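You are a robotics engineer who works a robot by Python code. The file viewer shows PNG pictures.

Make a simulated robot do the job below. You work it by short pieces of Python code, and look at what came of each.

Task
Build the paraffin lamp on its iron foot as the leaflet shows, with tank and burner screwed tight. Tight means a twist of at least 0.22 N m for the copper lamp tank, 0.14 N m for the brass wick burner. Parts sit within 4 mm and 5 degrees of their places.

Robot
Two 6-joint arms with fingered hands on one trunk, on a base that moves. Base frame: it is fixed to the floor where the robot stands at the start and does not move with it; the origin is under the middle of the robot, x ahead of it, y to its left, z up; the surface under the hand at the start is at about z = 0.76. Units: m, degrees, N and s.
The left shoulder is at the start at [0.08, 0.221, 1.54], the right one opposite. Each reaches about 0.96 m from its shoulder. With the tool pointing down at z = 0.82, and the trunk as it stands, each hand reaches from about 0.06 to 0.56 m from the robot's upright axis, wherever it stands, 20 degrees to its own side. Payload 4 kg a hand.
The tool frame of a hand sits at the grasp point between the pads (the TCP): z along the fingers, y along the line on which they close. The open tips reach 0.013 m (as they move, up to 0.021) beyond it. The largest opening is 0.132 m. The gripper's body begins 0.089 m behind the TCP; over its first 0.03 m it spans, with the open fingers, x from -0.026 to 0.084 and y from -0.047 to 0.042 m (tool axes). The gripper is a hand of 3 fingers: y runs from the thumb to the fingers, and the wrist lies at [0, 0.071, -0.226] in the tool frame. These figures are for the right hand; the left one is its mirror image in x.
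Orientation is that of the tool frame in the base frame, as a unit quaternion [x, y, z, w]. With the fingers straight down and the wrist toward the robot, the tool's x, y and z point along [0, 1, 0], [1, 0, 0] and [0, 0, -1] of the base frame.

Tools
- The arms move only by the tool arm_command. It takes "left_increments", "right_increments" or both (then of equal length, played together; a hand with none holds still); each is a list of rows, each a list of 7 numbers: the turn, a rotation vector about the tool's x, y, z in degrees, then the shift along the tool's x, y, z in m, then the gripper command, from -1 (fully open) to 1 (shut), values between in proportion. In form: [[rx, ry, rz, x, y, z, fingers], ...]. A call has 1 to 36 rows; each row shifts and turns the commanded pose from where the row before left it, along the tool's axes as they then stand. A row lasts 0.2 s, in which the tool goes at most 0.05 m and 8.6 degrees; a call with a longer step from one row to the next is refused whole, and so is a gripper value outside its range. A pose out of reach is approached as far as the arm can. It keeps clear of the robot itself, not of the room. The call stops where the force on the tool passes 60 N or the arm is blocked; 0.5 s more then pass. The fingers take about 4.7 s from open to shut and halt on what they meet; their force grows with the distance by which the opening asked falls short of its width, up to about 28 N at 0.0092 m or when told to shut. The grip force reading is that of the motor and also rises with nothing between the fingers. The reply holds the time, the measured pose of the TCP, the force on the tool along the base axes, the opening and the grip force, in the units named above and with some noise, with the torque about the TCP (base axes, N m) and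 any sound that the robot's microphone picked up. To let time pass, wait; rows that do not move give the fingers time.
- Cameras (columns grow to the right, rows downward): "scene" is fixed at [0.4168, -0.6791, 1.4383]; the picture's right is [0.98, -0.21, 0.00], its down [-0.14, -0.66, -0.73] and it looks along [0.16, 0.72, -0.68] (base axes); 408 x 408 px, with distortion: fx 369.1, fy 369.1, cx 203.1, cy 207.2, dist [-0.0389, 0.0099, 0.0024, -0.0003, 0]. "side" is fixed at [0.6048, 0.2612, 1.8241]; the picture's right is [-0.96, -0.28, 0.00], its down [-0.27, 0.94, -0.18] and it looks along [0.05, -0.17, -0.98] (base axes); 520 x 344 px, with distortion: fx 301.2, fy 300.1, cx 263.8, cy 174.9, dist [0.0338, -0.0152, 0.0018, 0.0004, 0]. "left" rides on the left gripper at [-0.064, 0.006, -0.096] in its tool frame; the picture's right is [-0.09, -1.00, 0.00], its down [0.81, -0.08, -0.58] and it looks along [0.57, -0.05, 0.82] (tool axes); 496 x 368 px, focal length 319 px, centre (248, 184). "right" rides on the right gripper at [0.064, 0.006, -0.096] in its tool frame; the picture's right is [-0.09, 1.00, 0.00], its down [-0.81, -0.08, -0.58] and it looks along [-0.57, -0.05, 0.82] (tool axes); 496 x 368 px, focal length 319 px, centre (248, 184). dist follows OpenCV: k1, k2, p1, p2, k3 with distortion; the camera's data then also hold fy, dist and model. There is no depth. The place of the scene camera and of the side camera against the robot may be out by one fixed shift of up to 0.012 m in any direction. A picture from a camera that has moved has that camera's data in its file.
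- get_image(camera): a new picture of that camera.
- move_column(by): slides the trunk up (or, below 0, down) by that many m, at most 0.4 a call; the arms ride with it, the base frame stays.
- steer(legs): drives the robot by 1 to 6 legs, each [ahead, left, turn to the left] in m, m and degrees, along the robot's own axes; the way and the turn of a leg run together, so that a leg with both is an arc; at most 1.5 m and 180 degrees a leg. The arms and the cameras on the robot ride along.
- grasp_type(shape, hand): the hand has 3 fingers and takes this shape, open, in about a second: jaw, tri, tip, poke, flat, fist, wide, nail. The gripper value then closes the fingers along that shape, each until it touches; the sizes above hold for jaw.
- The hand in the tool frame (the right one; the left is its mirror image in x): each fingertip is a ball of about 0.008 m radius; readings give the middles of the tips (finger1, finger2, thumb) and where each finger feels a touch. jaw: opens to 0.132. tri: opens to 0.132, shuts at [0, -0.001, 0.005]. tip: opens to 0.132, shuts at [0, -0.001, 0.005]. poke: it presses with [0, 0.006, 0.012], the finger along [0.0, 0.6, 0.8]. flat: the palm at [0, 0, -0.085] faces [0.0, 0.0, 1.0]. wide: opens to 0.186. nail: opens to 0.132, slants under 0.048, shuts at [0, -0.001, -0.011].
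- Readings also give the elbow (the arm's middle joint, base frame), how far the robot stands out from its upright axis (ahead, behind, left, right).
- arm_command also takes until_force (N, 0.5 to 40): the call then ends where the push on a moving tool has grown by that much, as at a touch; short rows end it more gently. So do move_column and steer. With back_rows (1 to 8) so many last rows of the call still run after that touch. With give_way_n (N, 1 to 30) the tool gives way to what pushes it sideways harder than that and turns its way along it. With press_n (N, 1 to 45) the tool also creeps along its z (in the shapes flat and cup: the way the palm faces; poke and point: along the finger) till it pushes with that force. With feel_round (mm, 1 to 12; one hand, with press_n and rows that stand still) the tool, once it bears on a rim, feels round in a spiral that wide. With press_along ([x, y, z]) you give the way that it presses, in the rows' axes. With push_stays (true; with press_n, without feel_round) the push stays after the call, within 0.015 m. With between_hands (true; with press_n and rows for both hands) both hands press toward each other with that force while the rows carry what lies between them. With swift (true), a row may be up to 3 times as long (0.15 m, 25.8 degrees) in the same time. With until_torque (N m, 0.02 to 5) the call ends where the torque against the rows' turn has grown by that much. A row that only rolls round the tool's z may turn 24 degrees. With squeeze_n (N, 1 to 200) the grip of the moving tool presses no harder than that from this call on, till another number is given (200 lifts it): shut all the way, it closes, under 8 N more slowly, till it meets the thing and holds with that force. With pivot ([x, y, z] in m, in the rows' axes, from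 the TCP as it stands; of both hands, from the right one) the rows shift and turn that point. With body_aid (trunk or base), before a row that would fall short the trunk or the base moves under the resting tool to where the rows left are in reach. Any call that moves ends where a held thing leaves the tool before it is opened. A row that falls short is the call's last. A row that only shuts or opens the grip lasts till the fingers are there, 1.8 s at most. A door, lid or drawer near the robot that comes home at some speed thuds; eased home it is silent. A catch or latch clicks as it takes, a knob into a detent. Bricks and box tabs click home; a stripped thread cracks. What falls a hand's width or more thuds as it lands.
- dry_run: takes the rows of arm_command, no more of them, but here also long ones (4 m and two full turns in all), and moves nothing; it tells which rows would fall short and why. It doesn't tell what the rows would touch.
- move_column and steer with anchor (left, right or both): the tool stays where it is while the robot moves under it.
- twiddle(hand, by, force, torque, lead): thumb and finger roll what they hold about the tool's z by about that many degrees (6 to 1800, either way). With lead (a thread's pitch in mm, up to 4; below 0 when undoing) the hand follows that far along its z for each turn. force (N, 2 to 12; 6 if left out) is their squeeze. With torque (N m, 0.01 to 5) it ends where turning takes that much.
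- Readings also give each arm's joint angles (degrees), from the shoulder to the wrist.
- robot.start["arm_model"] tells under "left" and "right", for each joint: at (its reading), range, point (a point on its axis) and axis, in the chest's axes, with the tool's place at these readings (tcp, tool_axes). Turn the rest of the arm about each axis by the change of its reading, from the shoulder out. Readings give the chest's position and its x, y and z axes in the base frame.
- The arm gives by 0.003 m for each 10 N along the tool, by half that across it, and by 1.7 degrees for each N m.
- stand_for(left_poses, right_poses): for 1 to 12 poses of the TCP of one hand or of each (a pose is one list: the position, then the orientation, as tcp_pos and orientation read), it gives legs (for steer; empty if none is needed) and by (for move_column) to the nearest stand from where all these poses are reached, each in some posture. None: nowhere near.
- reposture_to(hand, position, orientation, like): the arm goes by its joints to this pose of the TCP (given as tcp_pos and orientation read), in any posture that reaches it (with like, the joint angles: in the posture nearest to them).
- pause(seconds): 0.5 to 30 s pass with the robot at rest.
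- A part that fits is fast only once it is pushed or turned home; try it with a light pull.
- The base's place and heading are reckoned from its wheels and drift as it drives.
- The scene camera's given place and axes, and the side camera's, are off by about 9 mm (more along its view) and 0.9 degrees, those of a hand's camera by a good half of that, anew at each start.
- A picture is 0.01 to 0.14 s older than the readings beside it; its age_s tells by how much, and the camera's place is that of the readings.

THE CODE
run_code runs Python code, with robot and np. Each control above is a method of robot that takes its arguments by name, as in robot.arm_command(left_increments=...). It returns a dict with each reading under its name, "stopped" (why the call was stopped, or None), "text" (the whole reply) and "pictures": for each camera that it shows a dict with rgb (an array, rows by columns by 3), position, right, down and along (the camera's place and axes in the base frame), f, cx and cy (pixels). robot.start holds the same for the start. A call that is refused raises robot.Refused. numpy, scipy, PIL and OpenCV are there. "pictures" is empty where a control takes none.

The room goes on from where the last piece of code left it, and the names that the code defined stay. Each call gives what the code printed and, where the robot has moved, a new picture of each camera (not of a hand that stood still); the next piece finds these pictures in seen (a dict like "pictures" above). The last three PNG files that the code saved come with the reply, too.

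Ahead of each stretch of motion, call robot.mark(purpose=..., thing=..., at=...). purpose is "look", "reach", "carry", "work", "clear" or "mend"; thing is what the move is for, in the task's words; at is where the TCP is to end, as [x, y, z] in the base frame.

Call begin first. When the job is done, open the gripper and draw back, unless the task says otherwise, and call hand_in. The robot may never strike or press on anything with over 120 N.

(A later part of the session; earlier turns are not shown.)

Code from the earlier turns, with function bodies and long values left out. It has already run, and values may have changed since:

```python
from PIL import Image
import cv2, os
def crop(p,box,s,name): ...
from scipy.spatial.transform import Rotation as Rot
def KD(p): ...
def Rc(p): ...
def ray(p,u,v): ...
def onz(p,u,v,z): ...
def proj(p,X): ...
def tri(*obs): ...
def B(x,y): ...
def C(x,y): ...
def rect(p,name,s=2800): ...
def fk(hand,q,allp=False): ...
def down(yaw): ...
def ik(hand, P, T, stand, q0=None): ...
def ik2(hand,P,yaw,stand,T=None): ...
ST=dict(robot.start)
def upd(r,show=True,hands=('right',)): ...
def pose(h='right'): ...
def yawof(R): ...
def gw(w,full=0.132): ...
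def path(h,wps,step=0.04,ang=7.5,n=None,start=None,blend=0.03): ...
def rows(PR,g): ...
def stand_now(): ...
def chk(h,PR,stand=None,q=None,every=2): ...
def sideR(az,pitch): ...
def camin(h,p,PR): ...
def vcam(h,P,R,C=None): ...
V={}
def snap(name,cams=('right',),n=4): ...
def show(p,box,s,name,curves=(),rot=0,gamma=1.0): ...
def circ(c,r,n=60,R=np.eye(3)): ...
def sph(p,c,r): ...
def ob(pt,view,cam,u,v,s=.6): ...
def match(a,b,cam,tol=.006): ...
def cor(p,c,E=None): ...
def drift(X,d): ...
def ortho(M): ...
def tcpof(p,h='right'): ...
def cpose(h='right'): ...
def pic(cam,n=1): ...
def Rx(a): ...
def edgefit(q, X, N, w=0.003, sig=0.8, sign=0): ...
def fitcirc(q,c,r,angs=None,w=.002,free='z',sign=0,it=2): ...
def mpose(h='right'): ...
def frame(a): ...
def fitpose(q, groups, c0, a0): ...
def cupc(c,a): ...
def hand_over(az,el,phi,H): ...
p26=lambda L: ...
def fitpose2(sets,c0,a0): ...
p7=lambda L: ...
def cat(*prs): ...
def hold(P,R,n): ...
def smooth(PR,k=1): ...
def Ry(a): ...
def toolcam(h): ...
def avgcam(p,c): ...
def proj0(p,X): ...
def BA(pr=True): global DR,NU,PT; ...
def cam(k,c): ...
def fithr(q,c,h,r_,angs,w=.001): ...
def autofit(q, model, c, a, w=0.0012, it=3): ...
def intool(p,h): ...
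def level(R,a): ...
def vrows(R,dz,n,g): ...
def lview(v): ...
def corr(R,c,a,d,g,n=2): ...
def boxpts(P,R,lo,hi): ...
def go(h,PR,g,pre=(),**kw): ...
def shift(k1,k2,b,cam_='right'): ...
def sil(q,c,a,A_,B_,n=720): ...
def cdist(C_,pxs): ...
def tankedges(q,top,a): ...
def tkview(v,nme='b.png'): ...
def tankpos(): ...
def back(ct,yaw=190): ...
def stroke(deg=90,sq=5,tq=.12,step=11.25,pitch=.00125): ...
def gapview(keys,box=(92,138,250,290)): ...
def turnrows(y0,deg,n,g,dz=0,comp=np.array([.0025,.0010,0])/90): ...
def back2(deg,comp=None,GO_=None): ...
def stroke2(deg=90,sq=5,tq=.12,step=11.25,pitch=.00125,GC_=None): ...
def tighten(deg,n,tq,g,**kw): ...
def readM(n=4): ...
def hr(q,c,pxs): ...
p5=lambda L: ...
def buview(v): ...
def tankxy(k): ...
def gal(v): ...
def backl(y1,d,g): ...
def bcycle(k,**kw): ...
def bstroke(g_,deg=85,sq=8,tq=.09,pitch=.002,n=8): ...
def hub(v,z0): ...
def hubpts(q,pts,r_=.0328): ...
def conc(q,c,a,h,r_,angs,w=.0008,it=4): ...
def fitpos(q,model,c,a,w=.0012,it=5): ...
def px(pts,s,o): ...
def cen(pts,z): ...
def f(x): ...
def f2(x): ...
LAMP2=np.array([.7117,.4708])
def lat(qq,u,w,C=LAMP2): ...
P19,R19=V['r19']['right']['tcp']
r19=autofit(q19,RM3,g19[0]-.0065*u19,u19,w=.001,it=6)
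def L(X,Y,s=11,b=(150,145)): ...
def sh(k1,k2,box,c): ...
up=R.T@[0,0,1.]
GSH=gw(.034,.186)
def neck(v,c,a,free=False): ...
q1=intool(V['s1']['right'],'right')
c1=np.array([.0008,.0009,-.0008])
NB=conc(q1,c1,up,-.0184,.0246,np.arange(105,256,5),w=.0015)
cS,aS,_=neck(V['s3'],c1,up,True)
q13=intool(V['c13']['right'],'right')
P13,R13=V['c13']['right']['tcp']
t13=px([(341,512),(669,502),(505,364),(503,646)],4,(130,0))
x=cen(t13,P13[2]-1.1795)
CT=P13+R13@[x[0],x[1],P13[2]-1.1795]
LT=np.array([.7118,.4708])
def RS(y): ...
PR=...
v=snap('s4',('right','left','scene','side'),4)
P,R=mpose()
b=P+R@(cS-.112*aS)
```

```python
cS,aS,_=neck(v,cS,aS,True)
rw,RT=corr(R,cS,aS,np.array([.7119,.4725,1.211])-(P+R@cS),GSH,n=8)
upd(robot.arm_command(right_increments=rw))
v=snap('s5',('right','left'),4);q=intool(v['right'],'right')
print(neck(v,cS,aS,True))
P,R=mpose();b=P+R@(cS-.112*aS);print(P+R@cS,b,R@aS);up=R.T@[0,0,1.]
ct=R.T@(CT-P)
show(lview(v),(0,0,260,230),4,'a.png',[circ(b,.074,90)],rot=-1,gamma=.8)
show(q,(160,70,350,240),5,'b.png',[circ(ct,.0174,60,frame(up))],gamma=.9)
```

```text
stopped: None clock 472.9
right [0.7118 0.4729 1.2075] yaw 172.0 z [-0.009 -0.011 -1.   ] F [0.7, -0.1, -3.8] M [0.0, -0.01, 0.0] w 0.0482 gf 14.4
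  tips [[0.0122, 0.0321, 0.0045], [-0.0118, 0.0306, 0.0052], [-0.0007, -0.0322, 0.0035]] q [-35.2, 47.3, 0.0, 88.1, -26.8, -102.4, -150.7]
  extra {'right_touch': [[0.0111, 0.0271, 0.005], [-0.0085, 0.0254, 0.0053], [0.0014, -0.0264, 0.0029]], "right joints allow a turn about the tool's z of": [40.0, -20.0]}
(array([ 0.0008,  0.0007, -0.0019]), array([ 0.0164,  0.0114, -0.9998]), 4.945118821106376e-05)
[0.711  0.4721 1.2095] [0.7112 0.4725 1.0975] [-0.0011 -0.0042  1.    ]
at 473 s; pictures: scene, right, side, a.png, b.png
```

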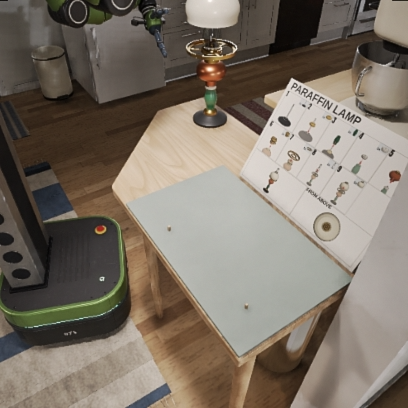

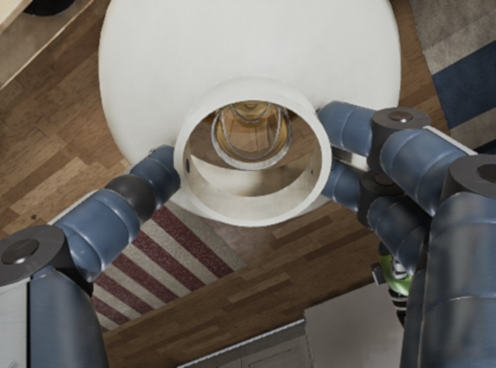

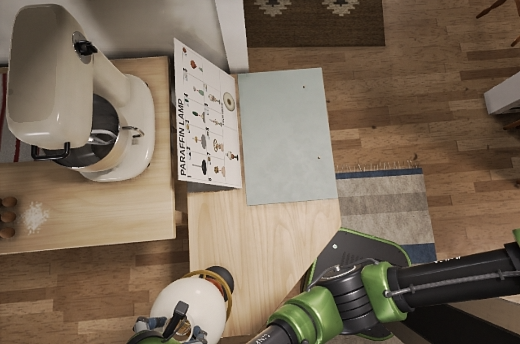

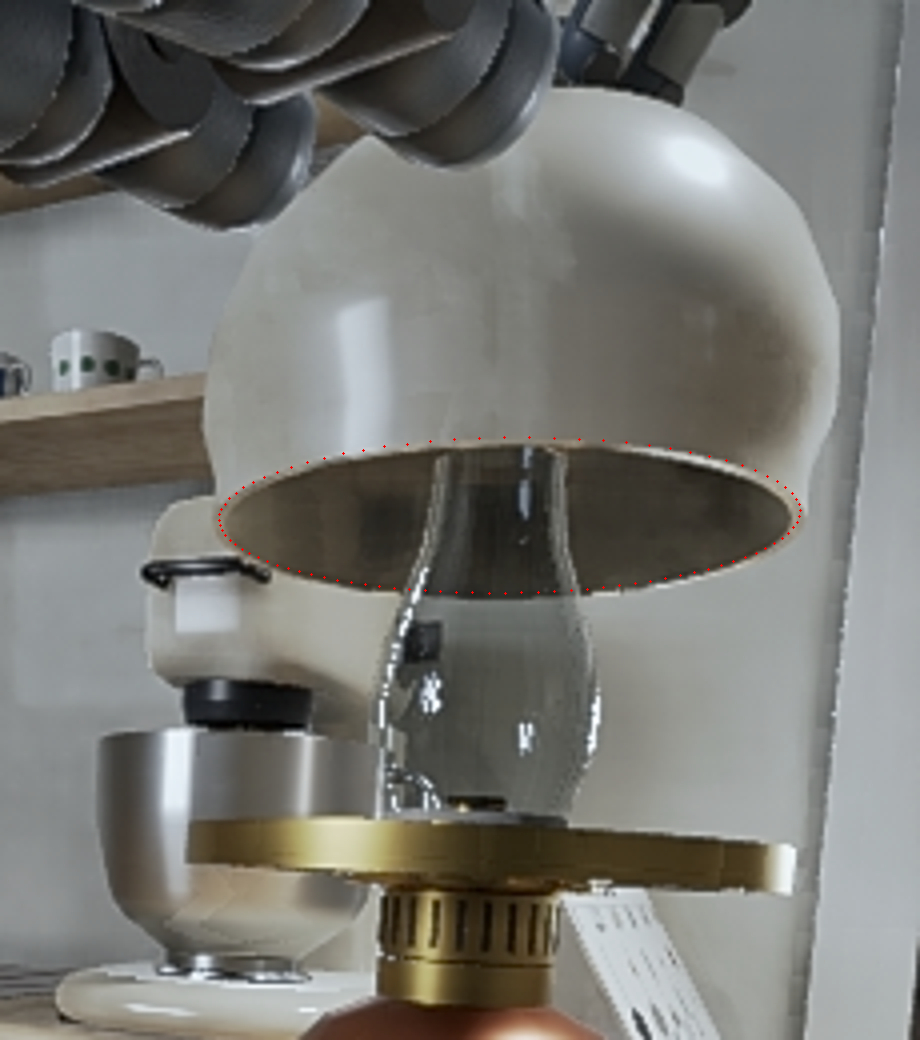

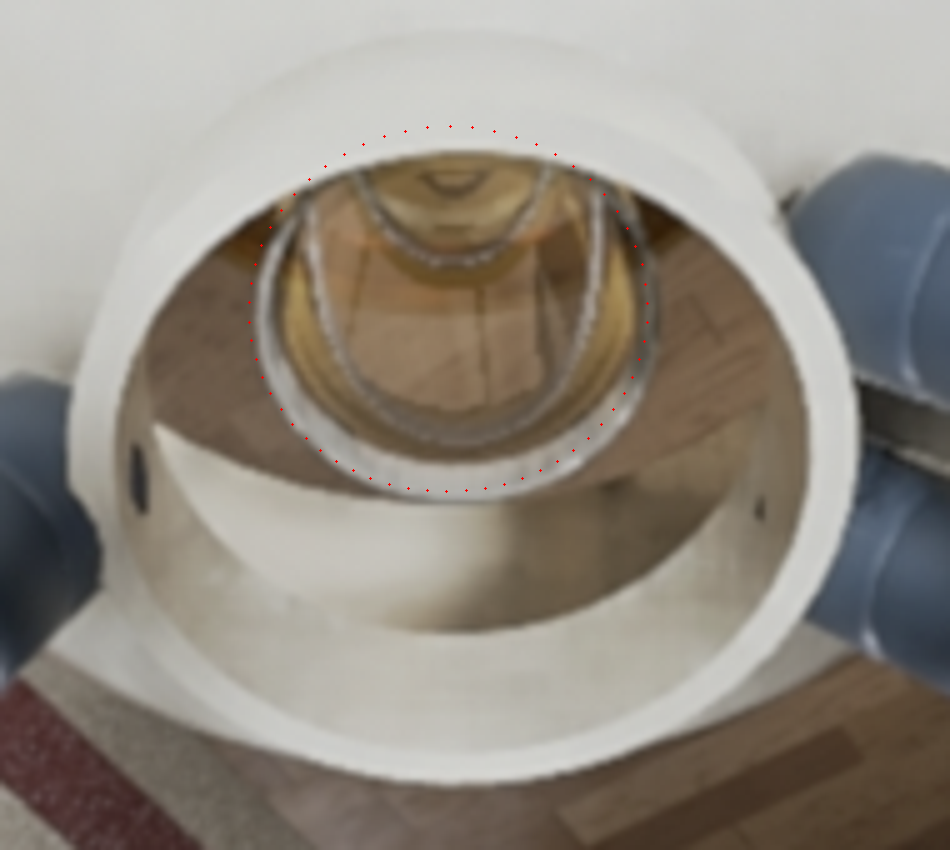

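```python
u13=R13.T@[0,0,1.]
cr13,e_=fitpos(q13,[(.003,.0788,np.r_[np.arange(88,140,3),np.arange(220,274,3)]),(-.0045,.0675,np.r_[np.arange(88,100,3),np.arange(260,274,3)])],R13.T@(P19+R19@r19[0]-P13),u13,w=.0015,it=7);print('ring in c13',P13+R13@cr13,e_)
ctf,e_=fitpos(q,[(0,.0178,np.arange(70,291,5))],ct-[0,0,.002],up,w=.001);print('chimney top now',P+R@ctf,e_)
ctf13,e_=fitpos(q13,[(0,.0178,np.arange(70,291,5))],R13.T@(CT-P13)-[0,0,.002],u13,w=.001);print('chimney top c13',P13+R13@ctf13,e_)
OFF=R13@(cr13-ctf13);print('ring - chimney top',OFF)
cS,aS,_=neck(v,cS,aS,True);b=P+R@(cS-.112*aS);print('shade bottom',b,'ring',P+R@ctf+OFF)
ql=lview(v)
fb=autofit(ql,[(0,.0722,np.arange(0,360,5))],b,np.array([0,0,1.]),w=.002,it=6);print('left: shade inner bottom',fb)
show(ql,(100,10,235,195),6,'a.png',[circ(fb[0],.0722,90,frame(fb[1]))],rot=-1,gamma=.8)
```

```text
ring in c13 [0.7096 0.4673 1.0127] 0.0004995886076116646
chimney top now [0.7111 0.4741 1.1794] 0.00013531024731804758
chimney top c13 [0.7123 0.4741 1.1795] 6.242842938663715e-05
ring - chimney top [-0.0027 -0.0068 -0.1669]
shade bottom [0.7115 0.4727 1.0973] ring [0.7084 0.4672 1.0125]
left: shade inner bottom (array([0.7108, 0.4737, 1.0956]), array([ 0.0018, -0.0066,  1.    ]), 0.00035717321722280454)
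at 473 s; pictures: a.png
```

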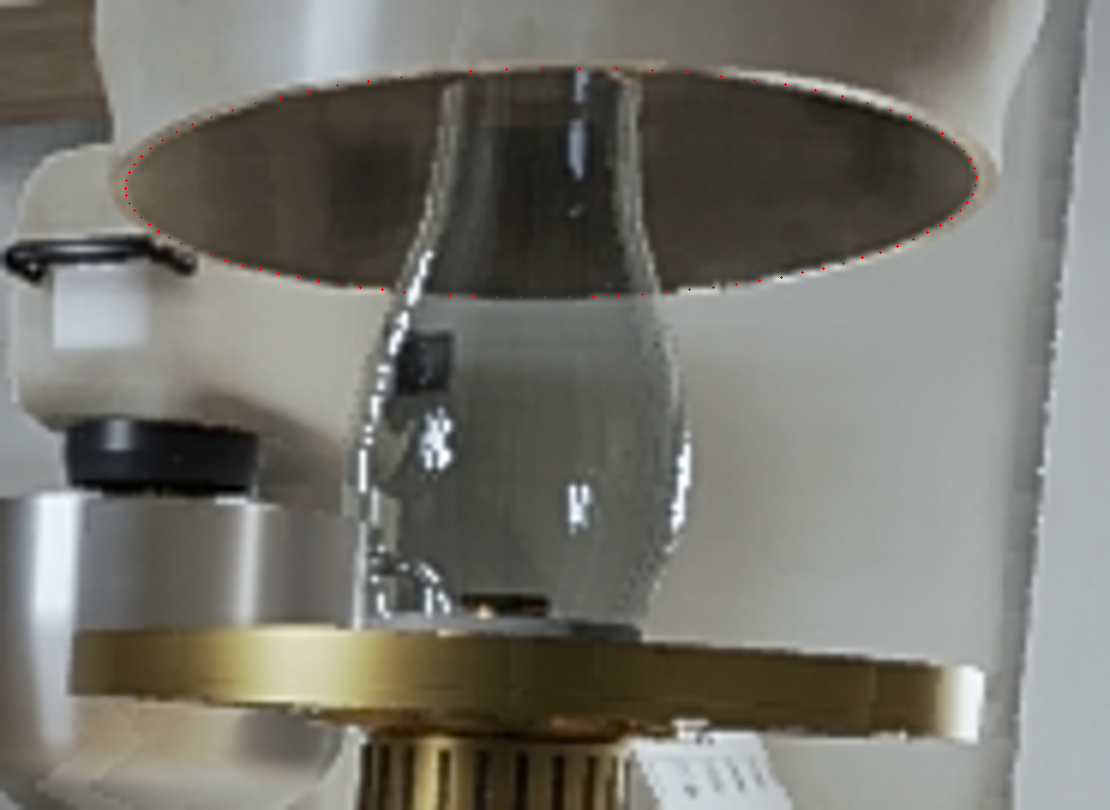

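```python
A_,B_=L(72,665,6,(100,195)),L(982,703,6,(100,195));print('rim',(A_+B_)/2,(B_-A_)/2)
RCw=b[:2]+[-.0012,-.0014]
U=np.array([np.cos(np.radians(100)),np.sin(np.radians(100)),0])
cBo=cS-.112*aS
RT=Rot.from_rotvec(np.cross([0,0,1],U)*np.radians(1.2)).as_matrix()@level(R,aS)
T=np.r_[RCw,1.0235]-.0012*U-RT@cBo
print('neck then',T+RT@cS)
PR=path('right',[(T,RT)],n=9,start=(P,R))
r=go('right',PR,GSH,until_force=5)
v=snap('s6',('right','left','scene'),4);q=intool(v['right'],'right')
print(neck(v,cS,aS,True))
P,R=mpose();b=P+R@cBo;print(P+R@cS,b,R@aS)
show(v['left'],(170,15,235,195),7,'a.png',rot=-1,gamma=.8)
show(v['scene'],(175,10,250,75),12,'b.png',gamma=1)
```

```text
rim [0.0008 1.0112] [0.0815 0.0004]
neck then [0.7101 0.4724 1.1355]
stopped: None clock 476.4
right [0.7121 0.4717 1.1354] yaw 171.9 z [-0.008 -0.033 -0.999] F [-0.4, -1.1, -3.2] M [0.0, -0.02, 0.01] w 0.0479 gf 14.2
  tips [[0.0119, 0.0318, 0.0048], [-0.0118, 0.0306, 0.0052], [0.0001, -0.0331, 0.0044]] q [-35.6, 41.0, 0.0, 85.9, -27.4, -95.3, -147.5]
  extra {'right_touch': [[0.0111, 0.0277, 0.0048], [-0.0088, 0.026, 0.0048], [0.0012, -0.0265, 0.0037]], "right joints allow a turn about the tool's z of": [50.0, -30.0]}
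(array([ 0.0008,  0.0003, -0.002 ]), array([ 0.0099,  0.0046, -0.9999]), 6.467198639826567e-05)
[0.7117 0.4711 1.1363] [0.7124 0.469  1.0244] [-0.0059  0.0193  0.9998]
at 476 s; pictures: scene, right, side, a.png, b.png
```

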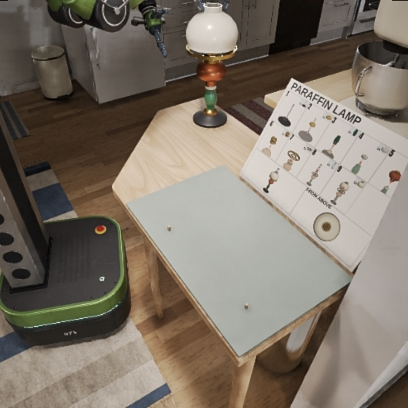

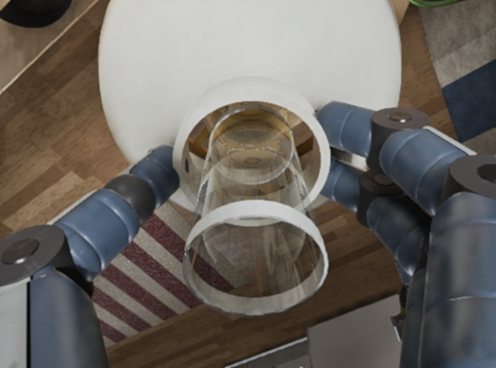

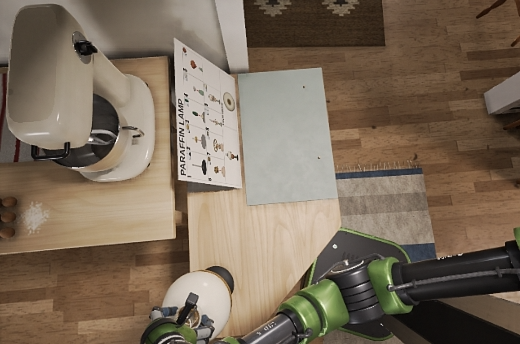

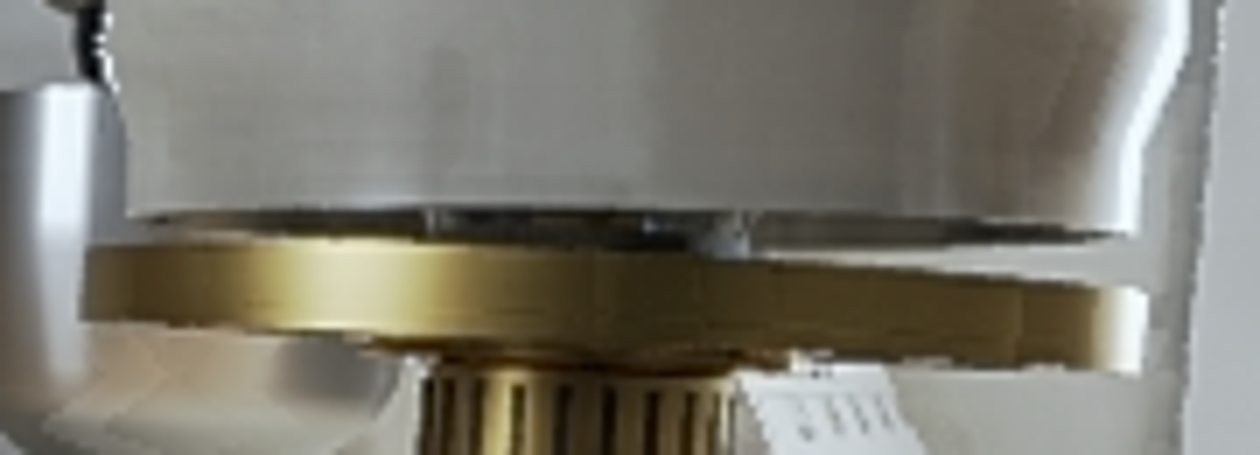

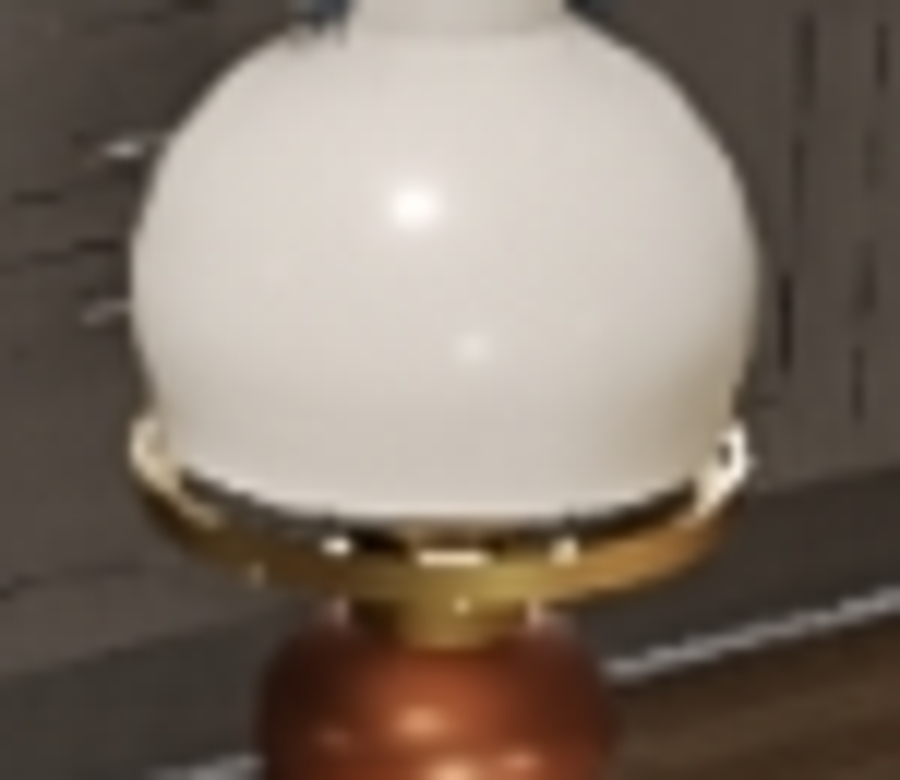

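```python
cS,aS,_=neck(v,cS,aS,True);cBo=cS-.112*aS
Pb=P
d=R.T@np.array([.0002,.0014,-.0048])
r=upd(robot.arm_command(right_increments=[[0,0,0,*map(float,d/3),GSH]]*3,until_force=3))
v=snap('s7',('right','left','scene'),4)
print(neck(v,cS,aS,True));P,R=mpose();print(P-Pb)
show(v['left'],(170,15,235,195),7,'a.png',rot=-1,gamma=.8)
show(v['scene'],(175,10,250,75),12,'b.png',gamma=1)
```

```text
stopped: None clock 477.4
right [0.7123 0.4727 1.1315] yaw 171.9 z [-0.008 -0.033 -0.999] F [-0.5, -0.3, -3.4] M [0.02, 0.03, -0.02] w 0.0479 gf 14.0
  tips [[0.0119, 0.0318, 0.0048], [-0.0118, 0.0306, 0.0052], [0.0001, -0.0331, 0.0044]] q [-35.7, 40.9, 0.0, 85.4, -27.4, -94.7, -147.1]
  extra {'right_touch': [[0.0112, 0.0266, 0.004], [-0.0088, 0.0259, 0.0051], [0.0013, -0.0267, 0.0042]], "right joints allow a turn about the tool's z of": [50.0, -30.0]}
(array([ 0.0008,  0.0003, -0.002 ]), array([ 0.0087,  0.0022, -1.    ]), 6.278609620634715e-05)
[-0.0002  0.0011 -0.0033]
at 477 s; pictures: scene, right, side, a.png, b.png
```

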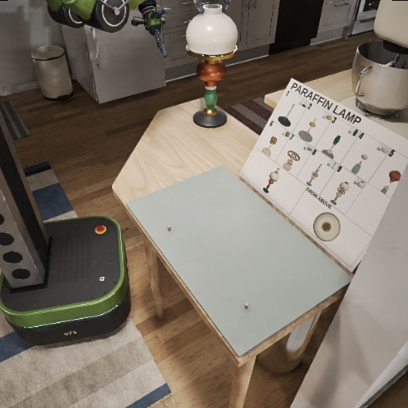

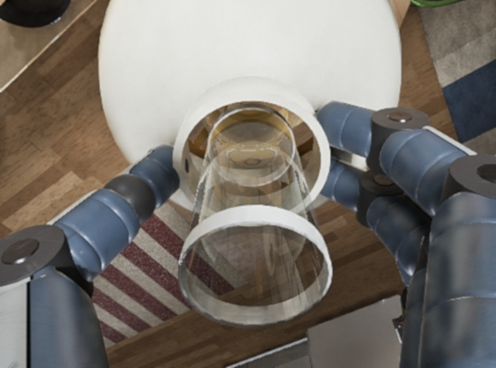

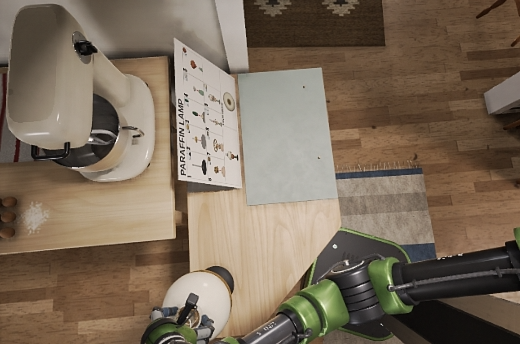

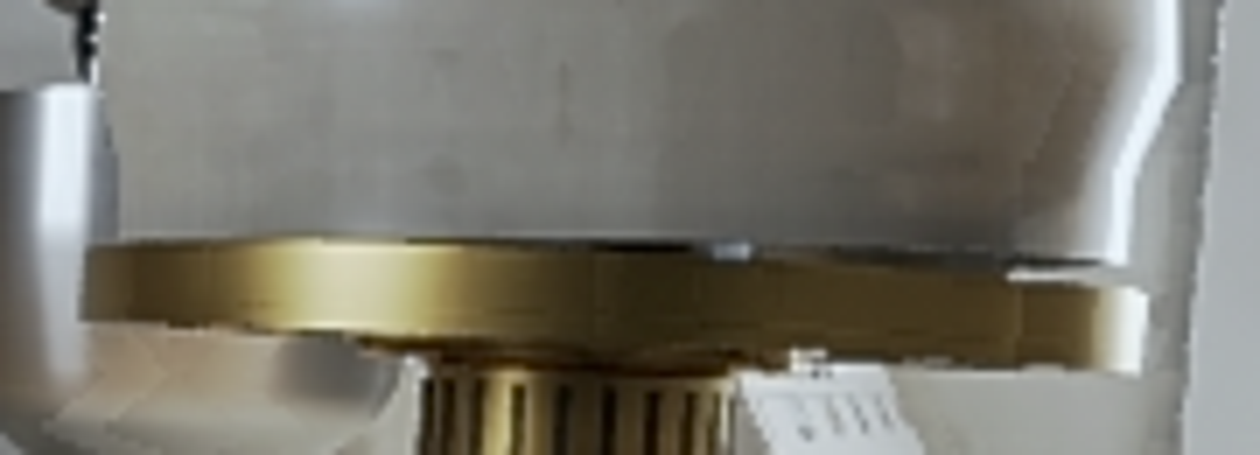

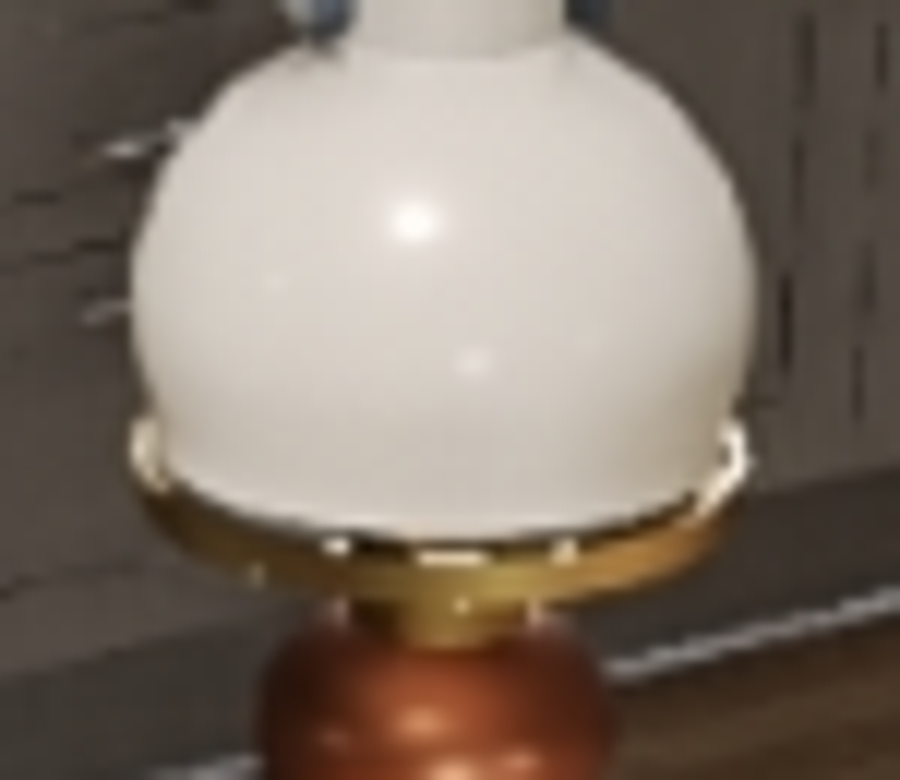

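```python
r=upd(robot.arm_command(right_increments=vrows(R,-.001,4,GSH),until_force=2.5))
v=snap('s8',('right','left','scene'),4)
print(neck(v,cS,aS,True));P,R=mpose();print(P-Pb)
show(v['left'],(170,15,235,195),7,'a.png',rot=-1,gamma=.8)
show(v['scene'],(175,10,250,75),12,'b.png',gamma=1)
```

```text
stopped: None clock 478.7
right [0.7117 0.4729 1.1253] yaw 171.9 z [-0.008 -0.033 -0.999] F [0.8, -0.7, -3.8] M [0.01, -0.02, 0.0] w 0.0479 gf 14.4
  tips [[0.0119, 0.0318, 0.0048], [-0.0118, 0.0306, 0.0052], [0.0001, -0.0331, 0.0044]] q [-35.7, 40.5, 0.0, 85.2, -27.4, -94.3, -146.9]
  extra {'right_touch': [[0.0112, 0.0272, 0.0054], [-0.0088, 0.025, 0.0055], [0.0009, -0.0259, 0.0045]], "right joints allow a turn about the tool's z of": [50.0, -30.0]}
(array([ 0.001 ,  0.0003, -0.0024]), array([ 0.0026,  0.0011, -1.    ]), 6.79821445044252e-05)
[-0.0007  0.0007 -0.0092]
at 479 s; pictures: scene, right, side, a.png, b.png
```

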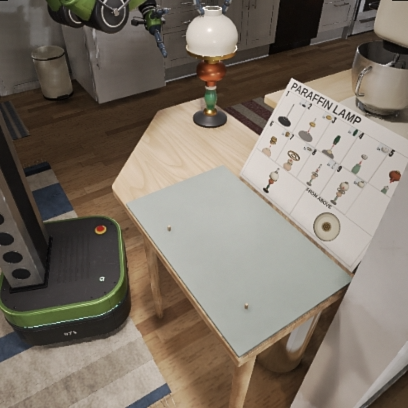

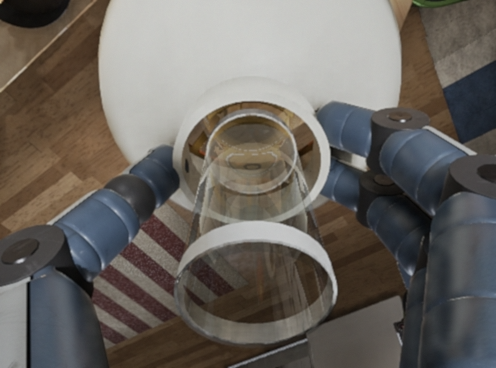

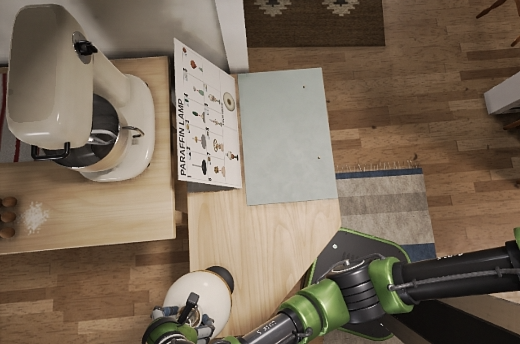

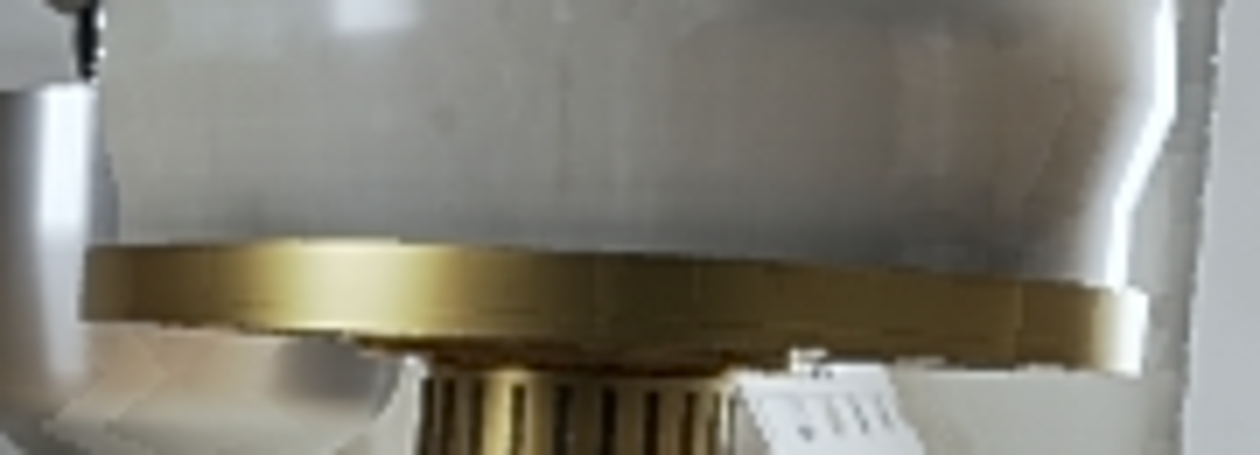

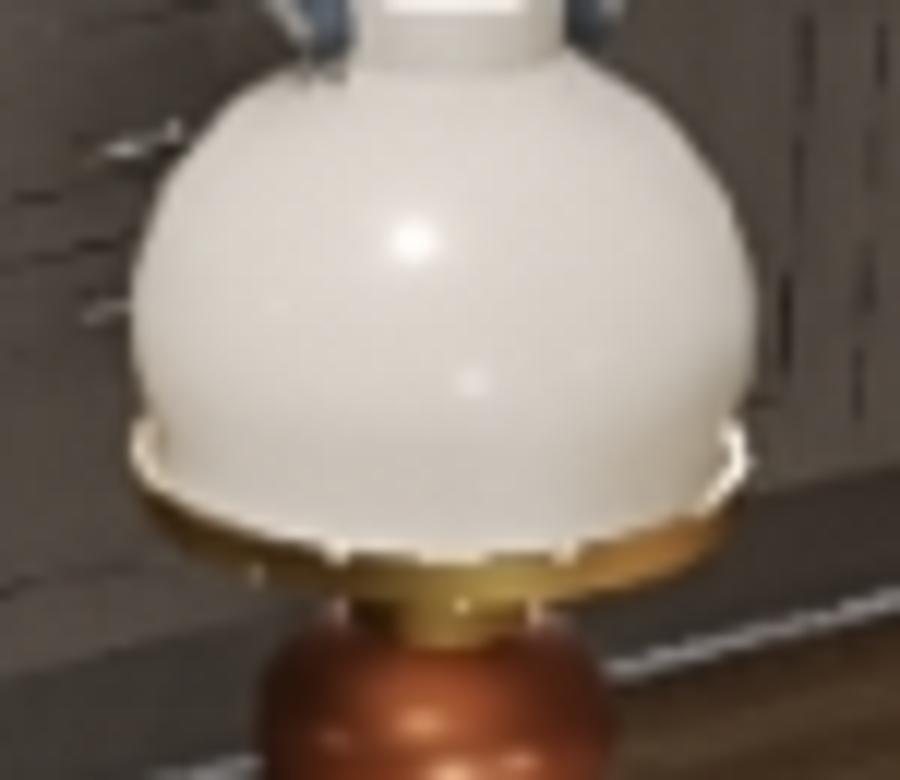

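```python
cS,aS,_=neck(v,cS,aS,True);cBo=cS-.112*aS;print(R@aS)
rw,RT=corr(R,cBo,aS,[0,-.0003,-.001],GSH,n=2)
r=upd(robot.arm_command(right_increments=rw+vrows(RT,-.0008,9,GSH),until_force=4.5))
v=snap('s9',('right','left','scene'),4)
P,R=mpose();n_=neck(v,cS,aS,True);print(n_,R@n_[1],P+R@n_[0],P-Pb)
show(v['left'],(60,10,260,200),5,'a.png',rot=-1,gamma=.8)
```

```text
[0.0068 0.0314 0.9995]
stopped: stopped in row 8 (right hand): the force on the tool changed by as much as was asked; the commanded pose now lies on the row's line, as far along as the tool got clock 480.8
right [0.7107 0.4709 1.1237] yaw 172.0 z [-0.002 -0.007 -1.   ] F [0.4, 1.4, -0.6] M [0.03, 0.02, 0.0] w 0.0483 gf 13.6
  tips [[0.0119, 0.0318, 0.0048], [-0.0118, 0.0306, 0.0052], [0.0001, -0.0331, 0.0044]] q [-35.0, 39.4, 0.0, 87.0, -26.1, -94.0, -146.6]
  extra {'right_touch': [[0.0102, 0.027, 0.005], [-0.0086, 0.0251, 0.0054], [0.0006, -0.0277, 0.0049]], "right joints allow a turn about the tool's z of": [50.0, -30.0], 'stopped in row 8 (right hand)': "the force on the tool changed by as much as was asked; the commanded pose now lies on the row's line, as far along as the tool got"}
(array([ 0.0009, -0.    , -0.0036]), array([ 0.0374,  0.0393, -0.9985]), 8.027016244825658e-05) [-0.0411 -0.0239  0.9989] [0.7108 0.469  1.1278] [-0.0016 -0.0019 -0.0102]
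at 481 s; pictures: scene, right, side, a.png
```

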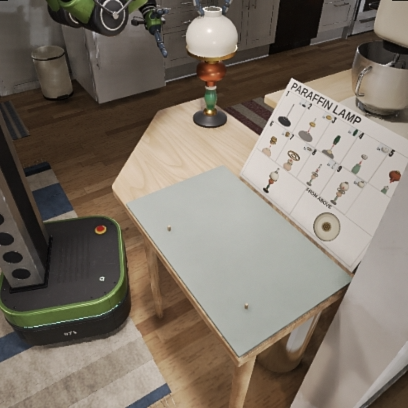

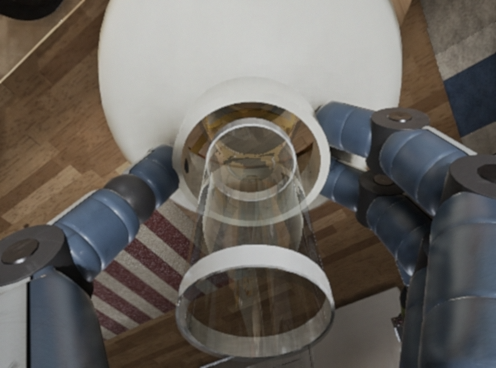

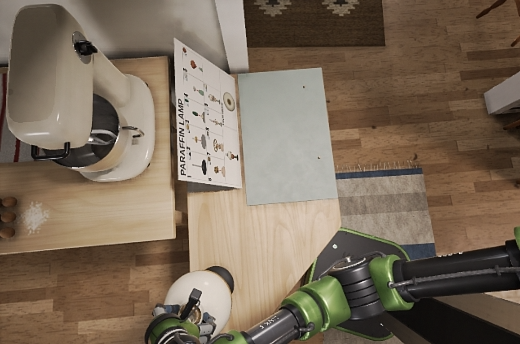

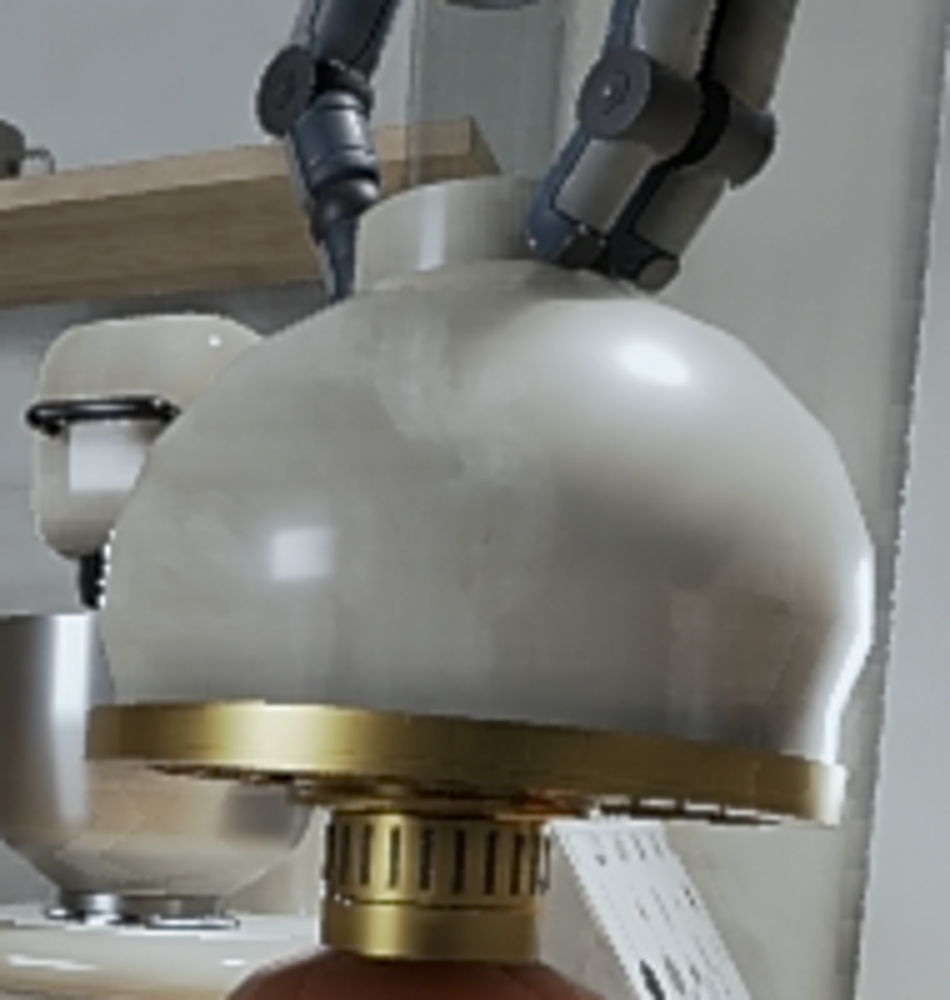

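```python
Image.fromarray((255*(np.vstack([np.rot90(cv2.resize(V[k]['left']['rgb'][15:195,180:240],None,fx=7,fy=7,interpolation=cv2.INTER_CUBIC),-1) for k in ['s8','s9']])/255)**.8).astype(np.uint8)).save('a.png')
Image.fromarray(np.hstack([cv2.resize(V[k]['scene']['rgb'][0:75,180:245],None,fx=10,fy=10,interpolation=cv2.INTER_CUBIC) for k in ['s8','s9']])).save('b.png')
print(sh('s8','s9',(235,60,310,170),'left'),sh('s8','s9',(395,60,475,150),'left'))
```

```text
(array([ 0.36, -0.13]), 0.998) (array([ 0.48, -0.17]), 0.999)
at 481 s; pictures: a.png, b.png
```

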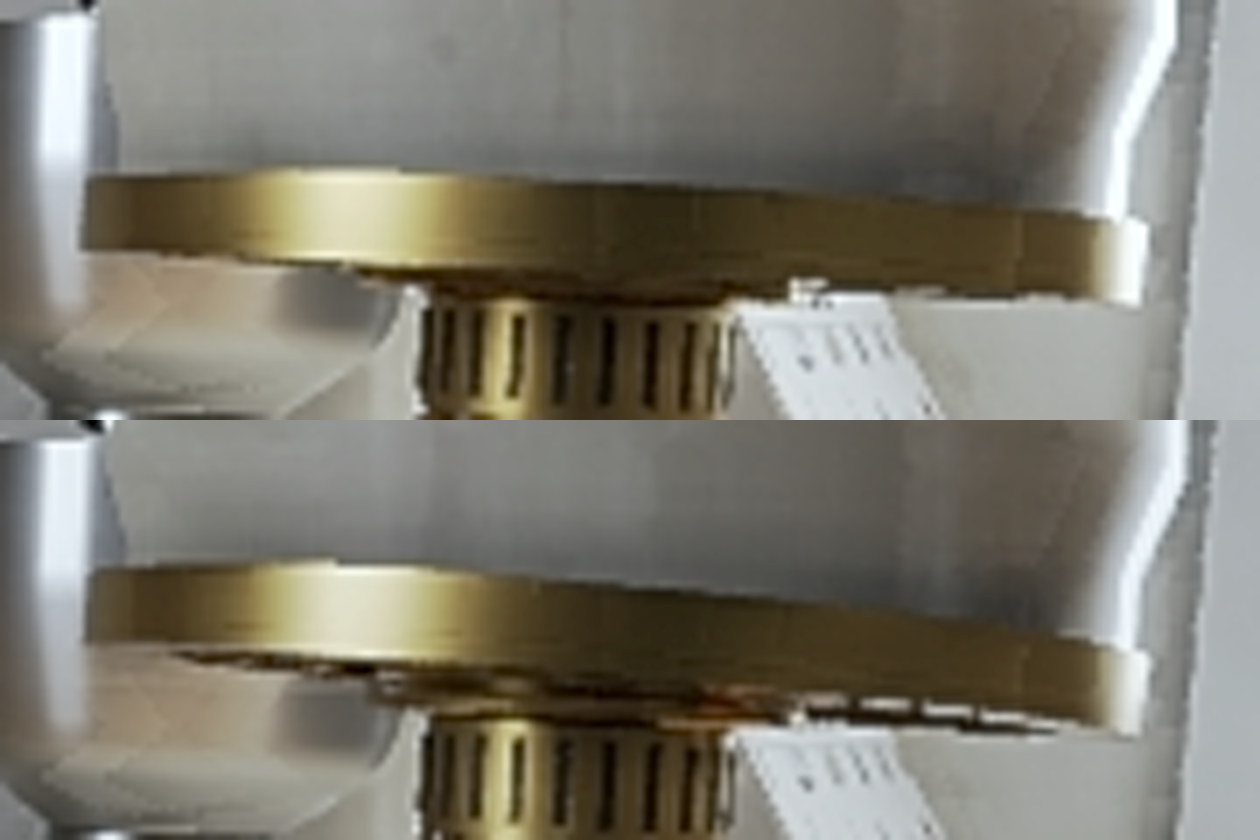

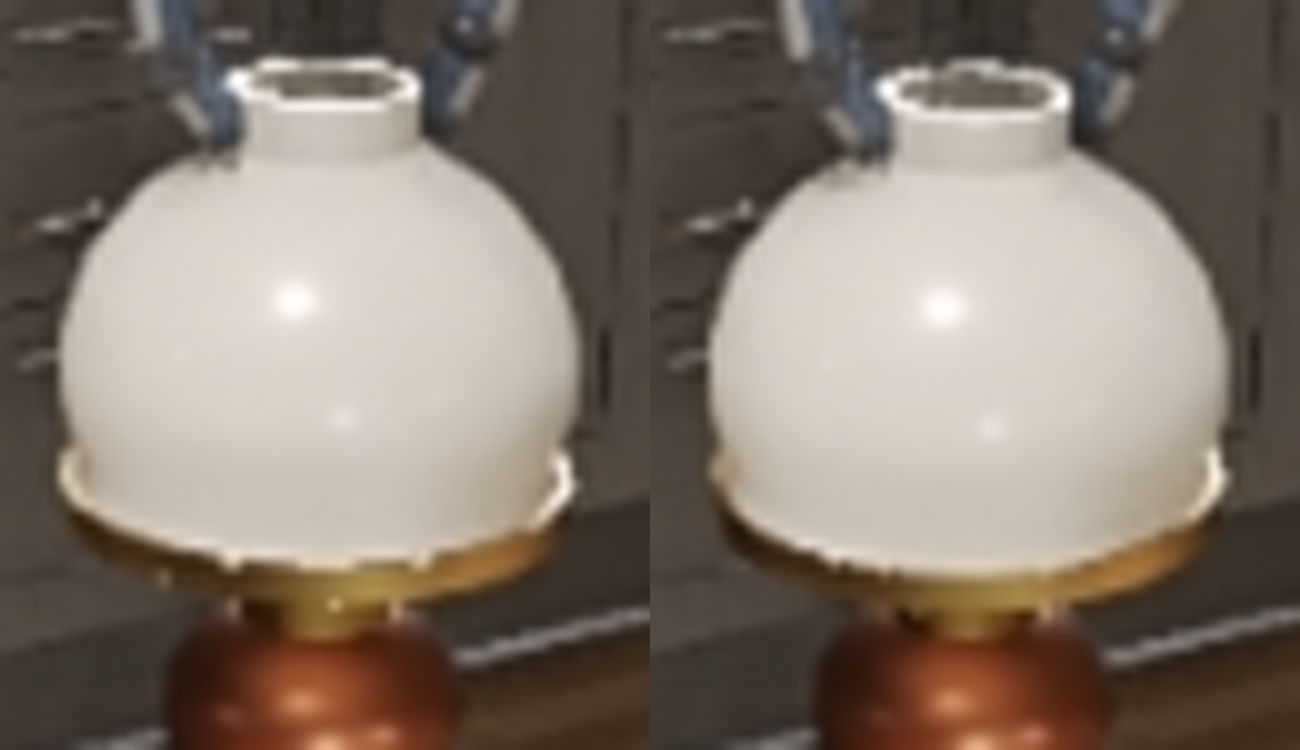

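```python
for k in ('s7','s8','s9'):
    qq=intool(V[k]['right'],'right');PP,RR=V[k]['right']['tcp'];uu=RR.T@[0,0,1.]
    pts={'s7':[(179,262),(334,262),(257,215),(256,315)],'s8':[(174,283),(338,281),(257,232),(256,336)],'s9':[(176,305),(335,303),(256,257),(256,352)]}[k]
    c=hubpts(qq,pts,.0178);print(k,c,PP+RR@c,'at neck',c-uu*(c@uu))
Image.fromarray(np.hstack([cv2.resize(V[k]['right']['rgb'][70:368,160:350],None,fx=3.2,fy=3.2,interpolation=cv2.INTER_CUBIC) for k in ['s8','s9']])).save('a.png')
for k1,k2 in [('s5','s6'),('s6','s8'),('s8','s9')]: print(sh(k1,k2,(90,5,125,130),'right'),sh(k1,k2,(375,5,410,95),'right'),sh(k1,k2,(185,72,320,100),'right'))
```

```text
s7 [ 0.0017  0.0009 -0.0491] [0.7115 0.4728 1.1807] at neck [0.     0.0008 0.    ]
s8 [ 0.0023  0.0007 -0.0551] [0.7111 0.4725 1.1805] at neck [0.0004 0.0006 0.    ]
s9 [-0.0031  0.0001 -0.0563] [0.7111 0.4744 1.18  ] at neck [-0.0035  0.0001 -0.    ]
(array([-0.11, -0.53]), 0.997) (array([0.95, 2.57]), 0.979) (array([-0.62, -0.02]), 0.959)
(array([0.1 , 0.06]), 1.0) (array([0.17, 2.43]), 0.996) (array([ 0.22, -0.67]), 0.981)
(array([-0.27, -0.69]), 0.997) (array([ 0.42, -2.89]), 0.996) (array([0.39, 0.22]), 0.95)
at 481 s; pictures: a.png
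```

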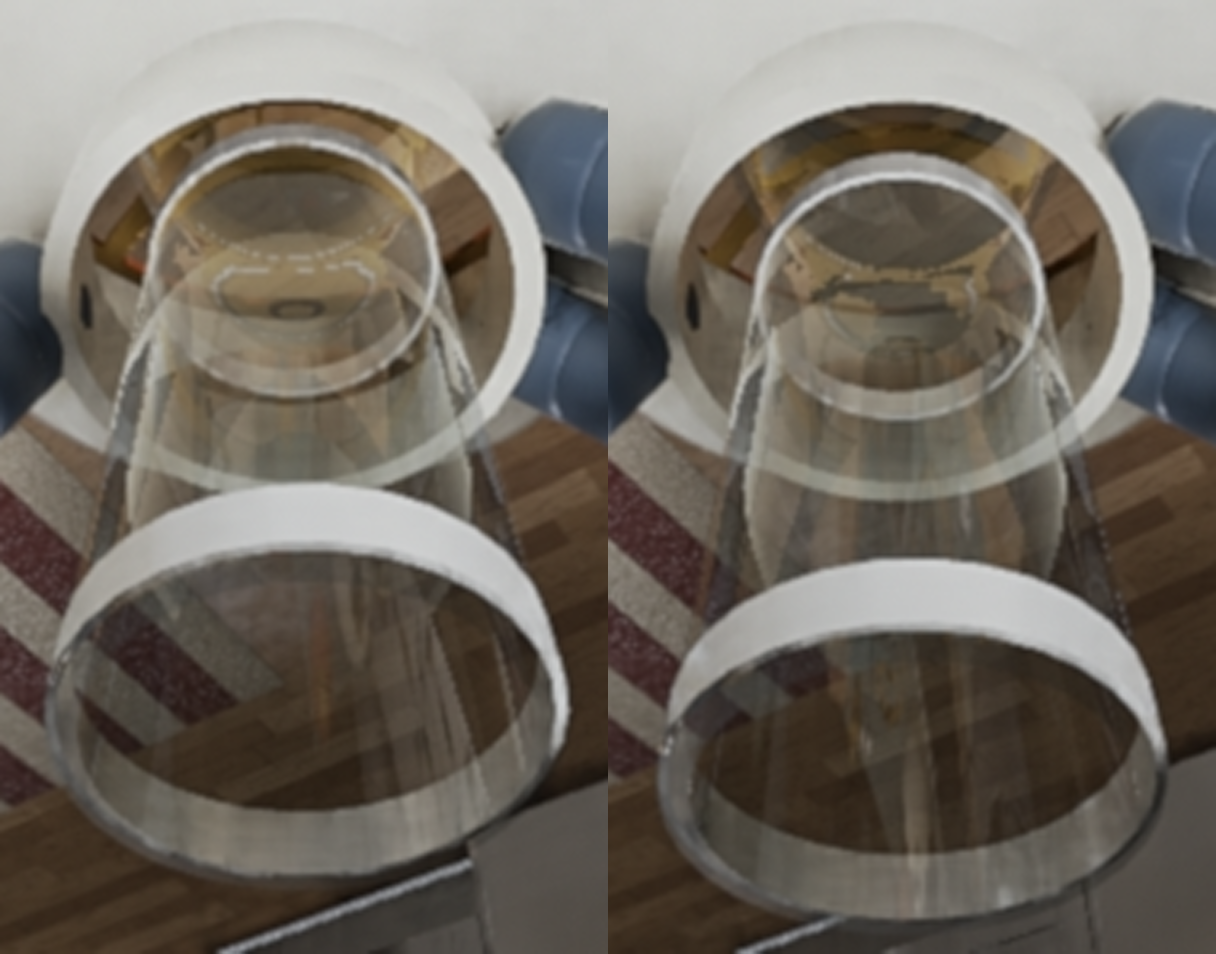

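```python
cS=np.array([.0008,.0004,-.002]);aS=np.array([.012,.005,-1]);aS/=np.linalg.norm(aS);cBo=cS-.112*aS
def az(a): return np.array([np.cos(np.radians(a)),np.sin(np.radians(a)),0])
R1=Rot.from_rotvec(np.cross([0,0,1],az(58))*np.radians(1.7)).as_matrix()@R
b=P+R@cBo
T1=b+[0,0,.0015]-R1@cBo;T2=T1+.0027*az(52)
rw=rows(path('right',[(T1,R1)],n=2,start=(P,R)),GSH)+rows(path('right',[(T2,R1)],n=2,start=(T1,R1)),GSH)
P9=P
r=upd(robot.arm_command(right_increments=rw))
v=snap('s10',('right','left','scene'),4);P,R=mpose();print(P-P9,P+R@cBo-b)
def rimview(ks): Image.fromarray((255*(np.vstack([np.rot90(cv2.resize(V[k]['left']['rgb'][15:195,180:235],None,fx=7,fy=7,interpolation=cv2.INTER_CUBIC),-1) for k in ks])/255)**.8).astype(np.uint8)).save('a.png')
rimview(['s8','s10'])
```

```text
stopped: None clock 481.9
right [0.7142 0.4742 1.1253] yaw 172.1 z [-0.022 -0.03  -0.999] F [0.4, 0.0, -3.2] M [0.02, 0.01, -0.03] w 0.0483 gf 14.2
  tips [[0.0119, 0.0318, 0.0048], [-0.0118, 0.0306, 0.0052], [0.0001, -0.0331, 0.0044]] q [-35.4, 41.2, 0.0, 84.1, -26.8, -94.3, -146.8]
  extra {'right_touch': [[0.0108, 0.0278, 0.0049], [-0.0091, 0.0248, 0.0052], [0.0008, -0.0274, 0.0042]], "right joints allow a turn about the tool's z of": [50.0, -30.0]}
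[0.0029 0.0045 0.001 ] [0.001  0.002  0.0011]
at 482 s; pictures: scene, right, side, a.png
```

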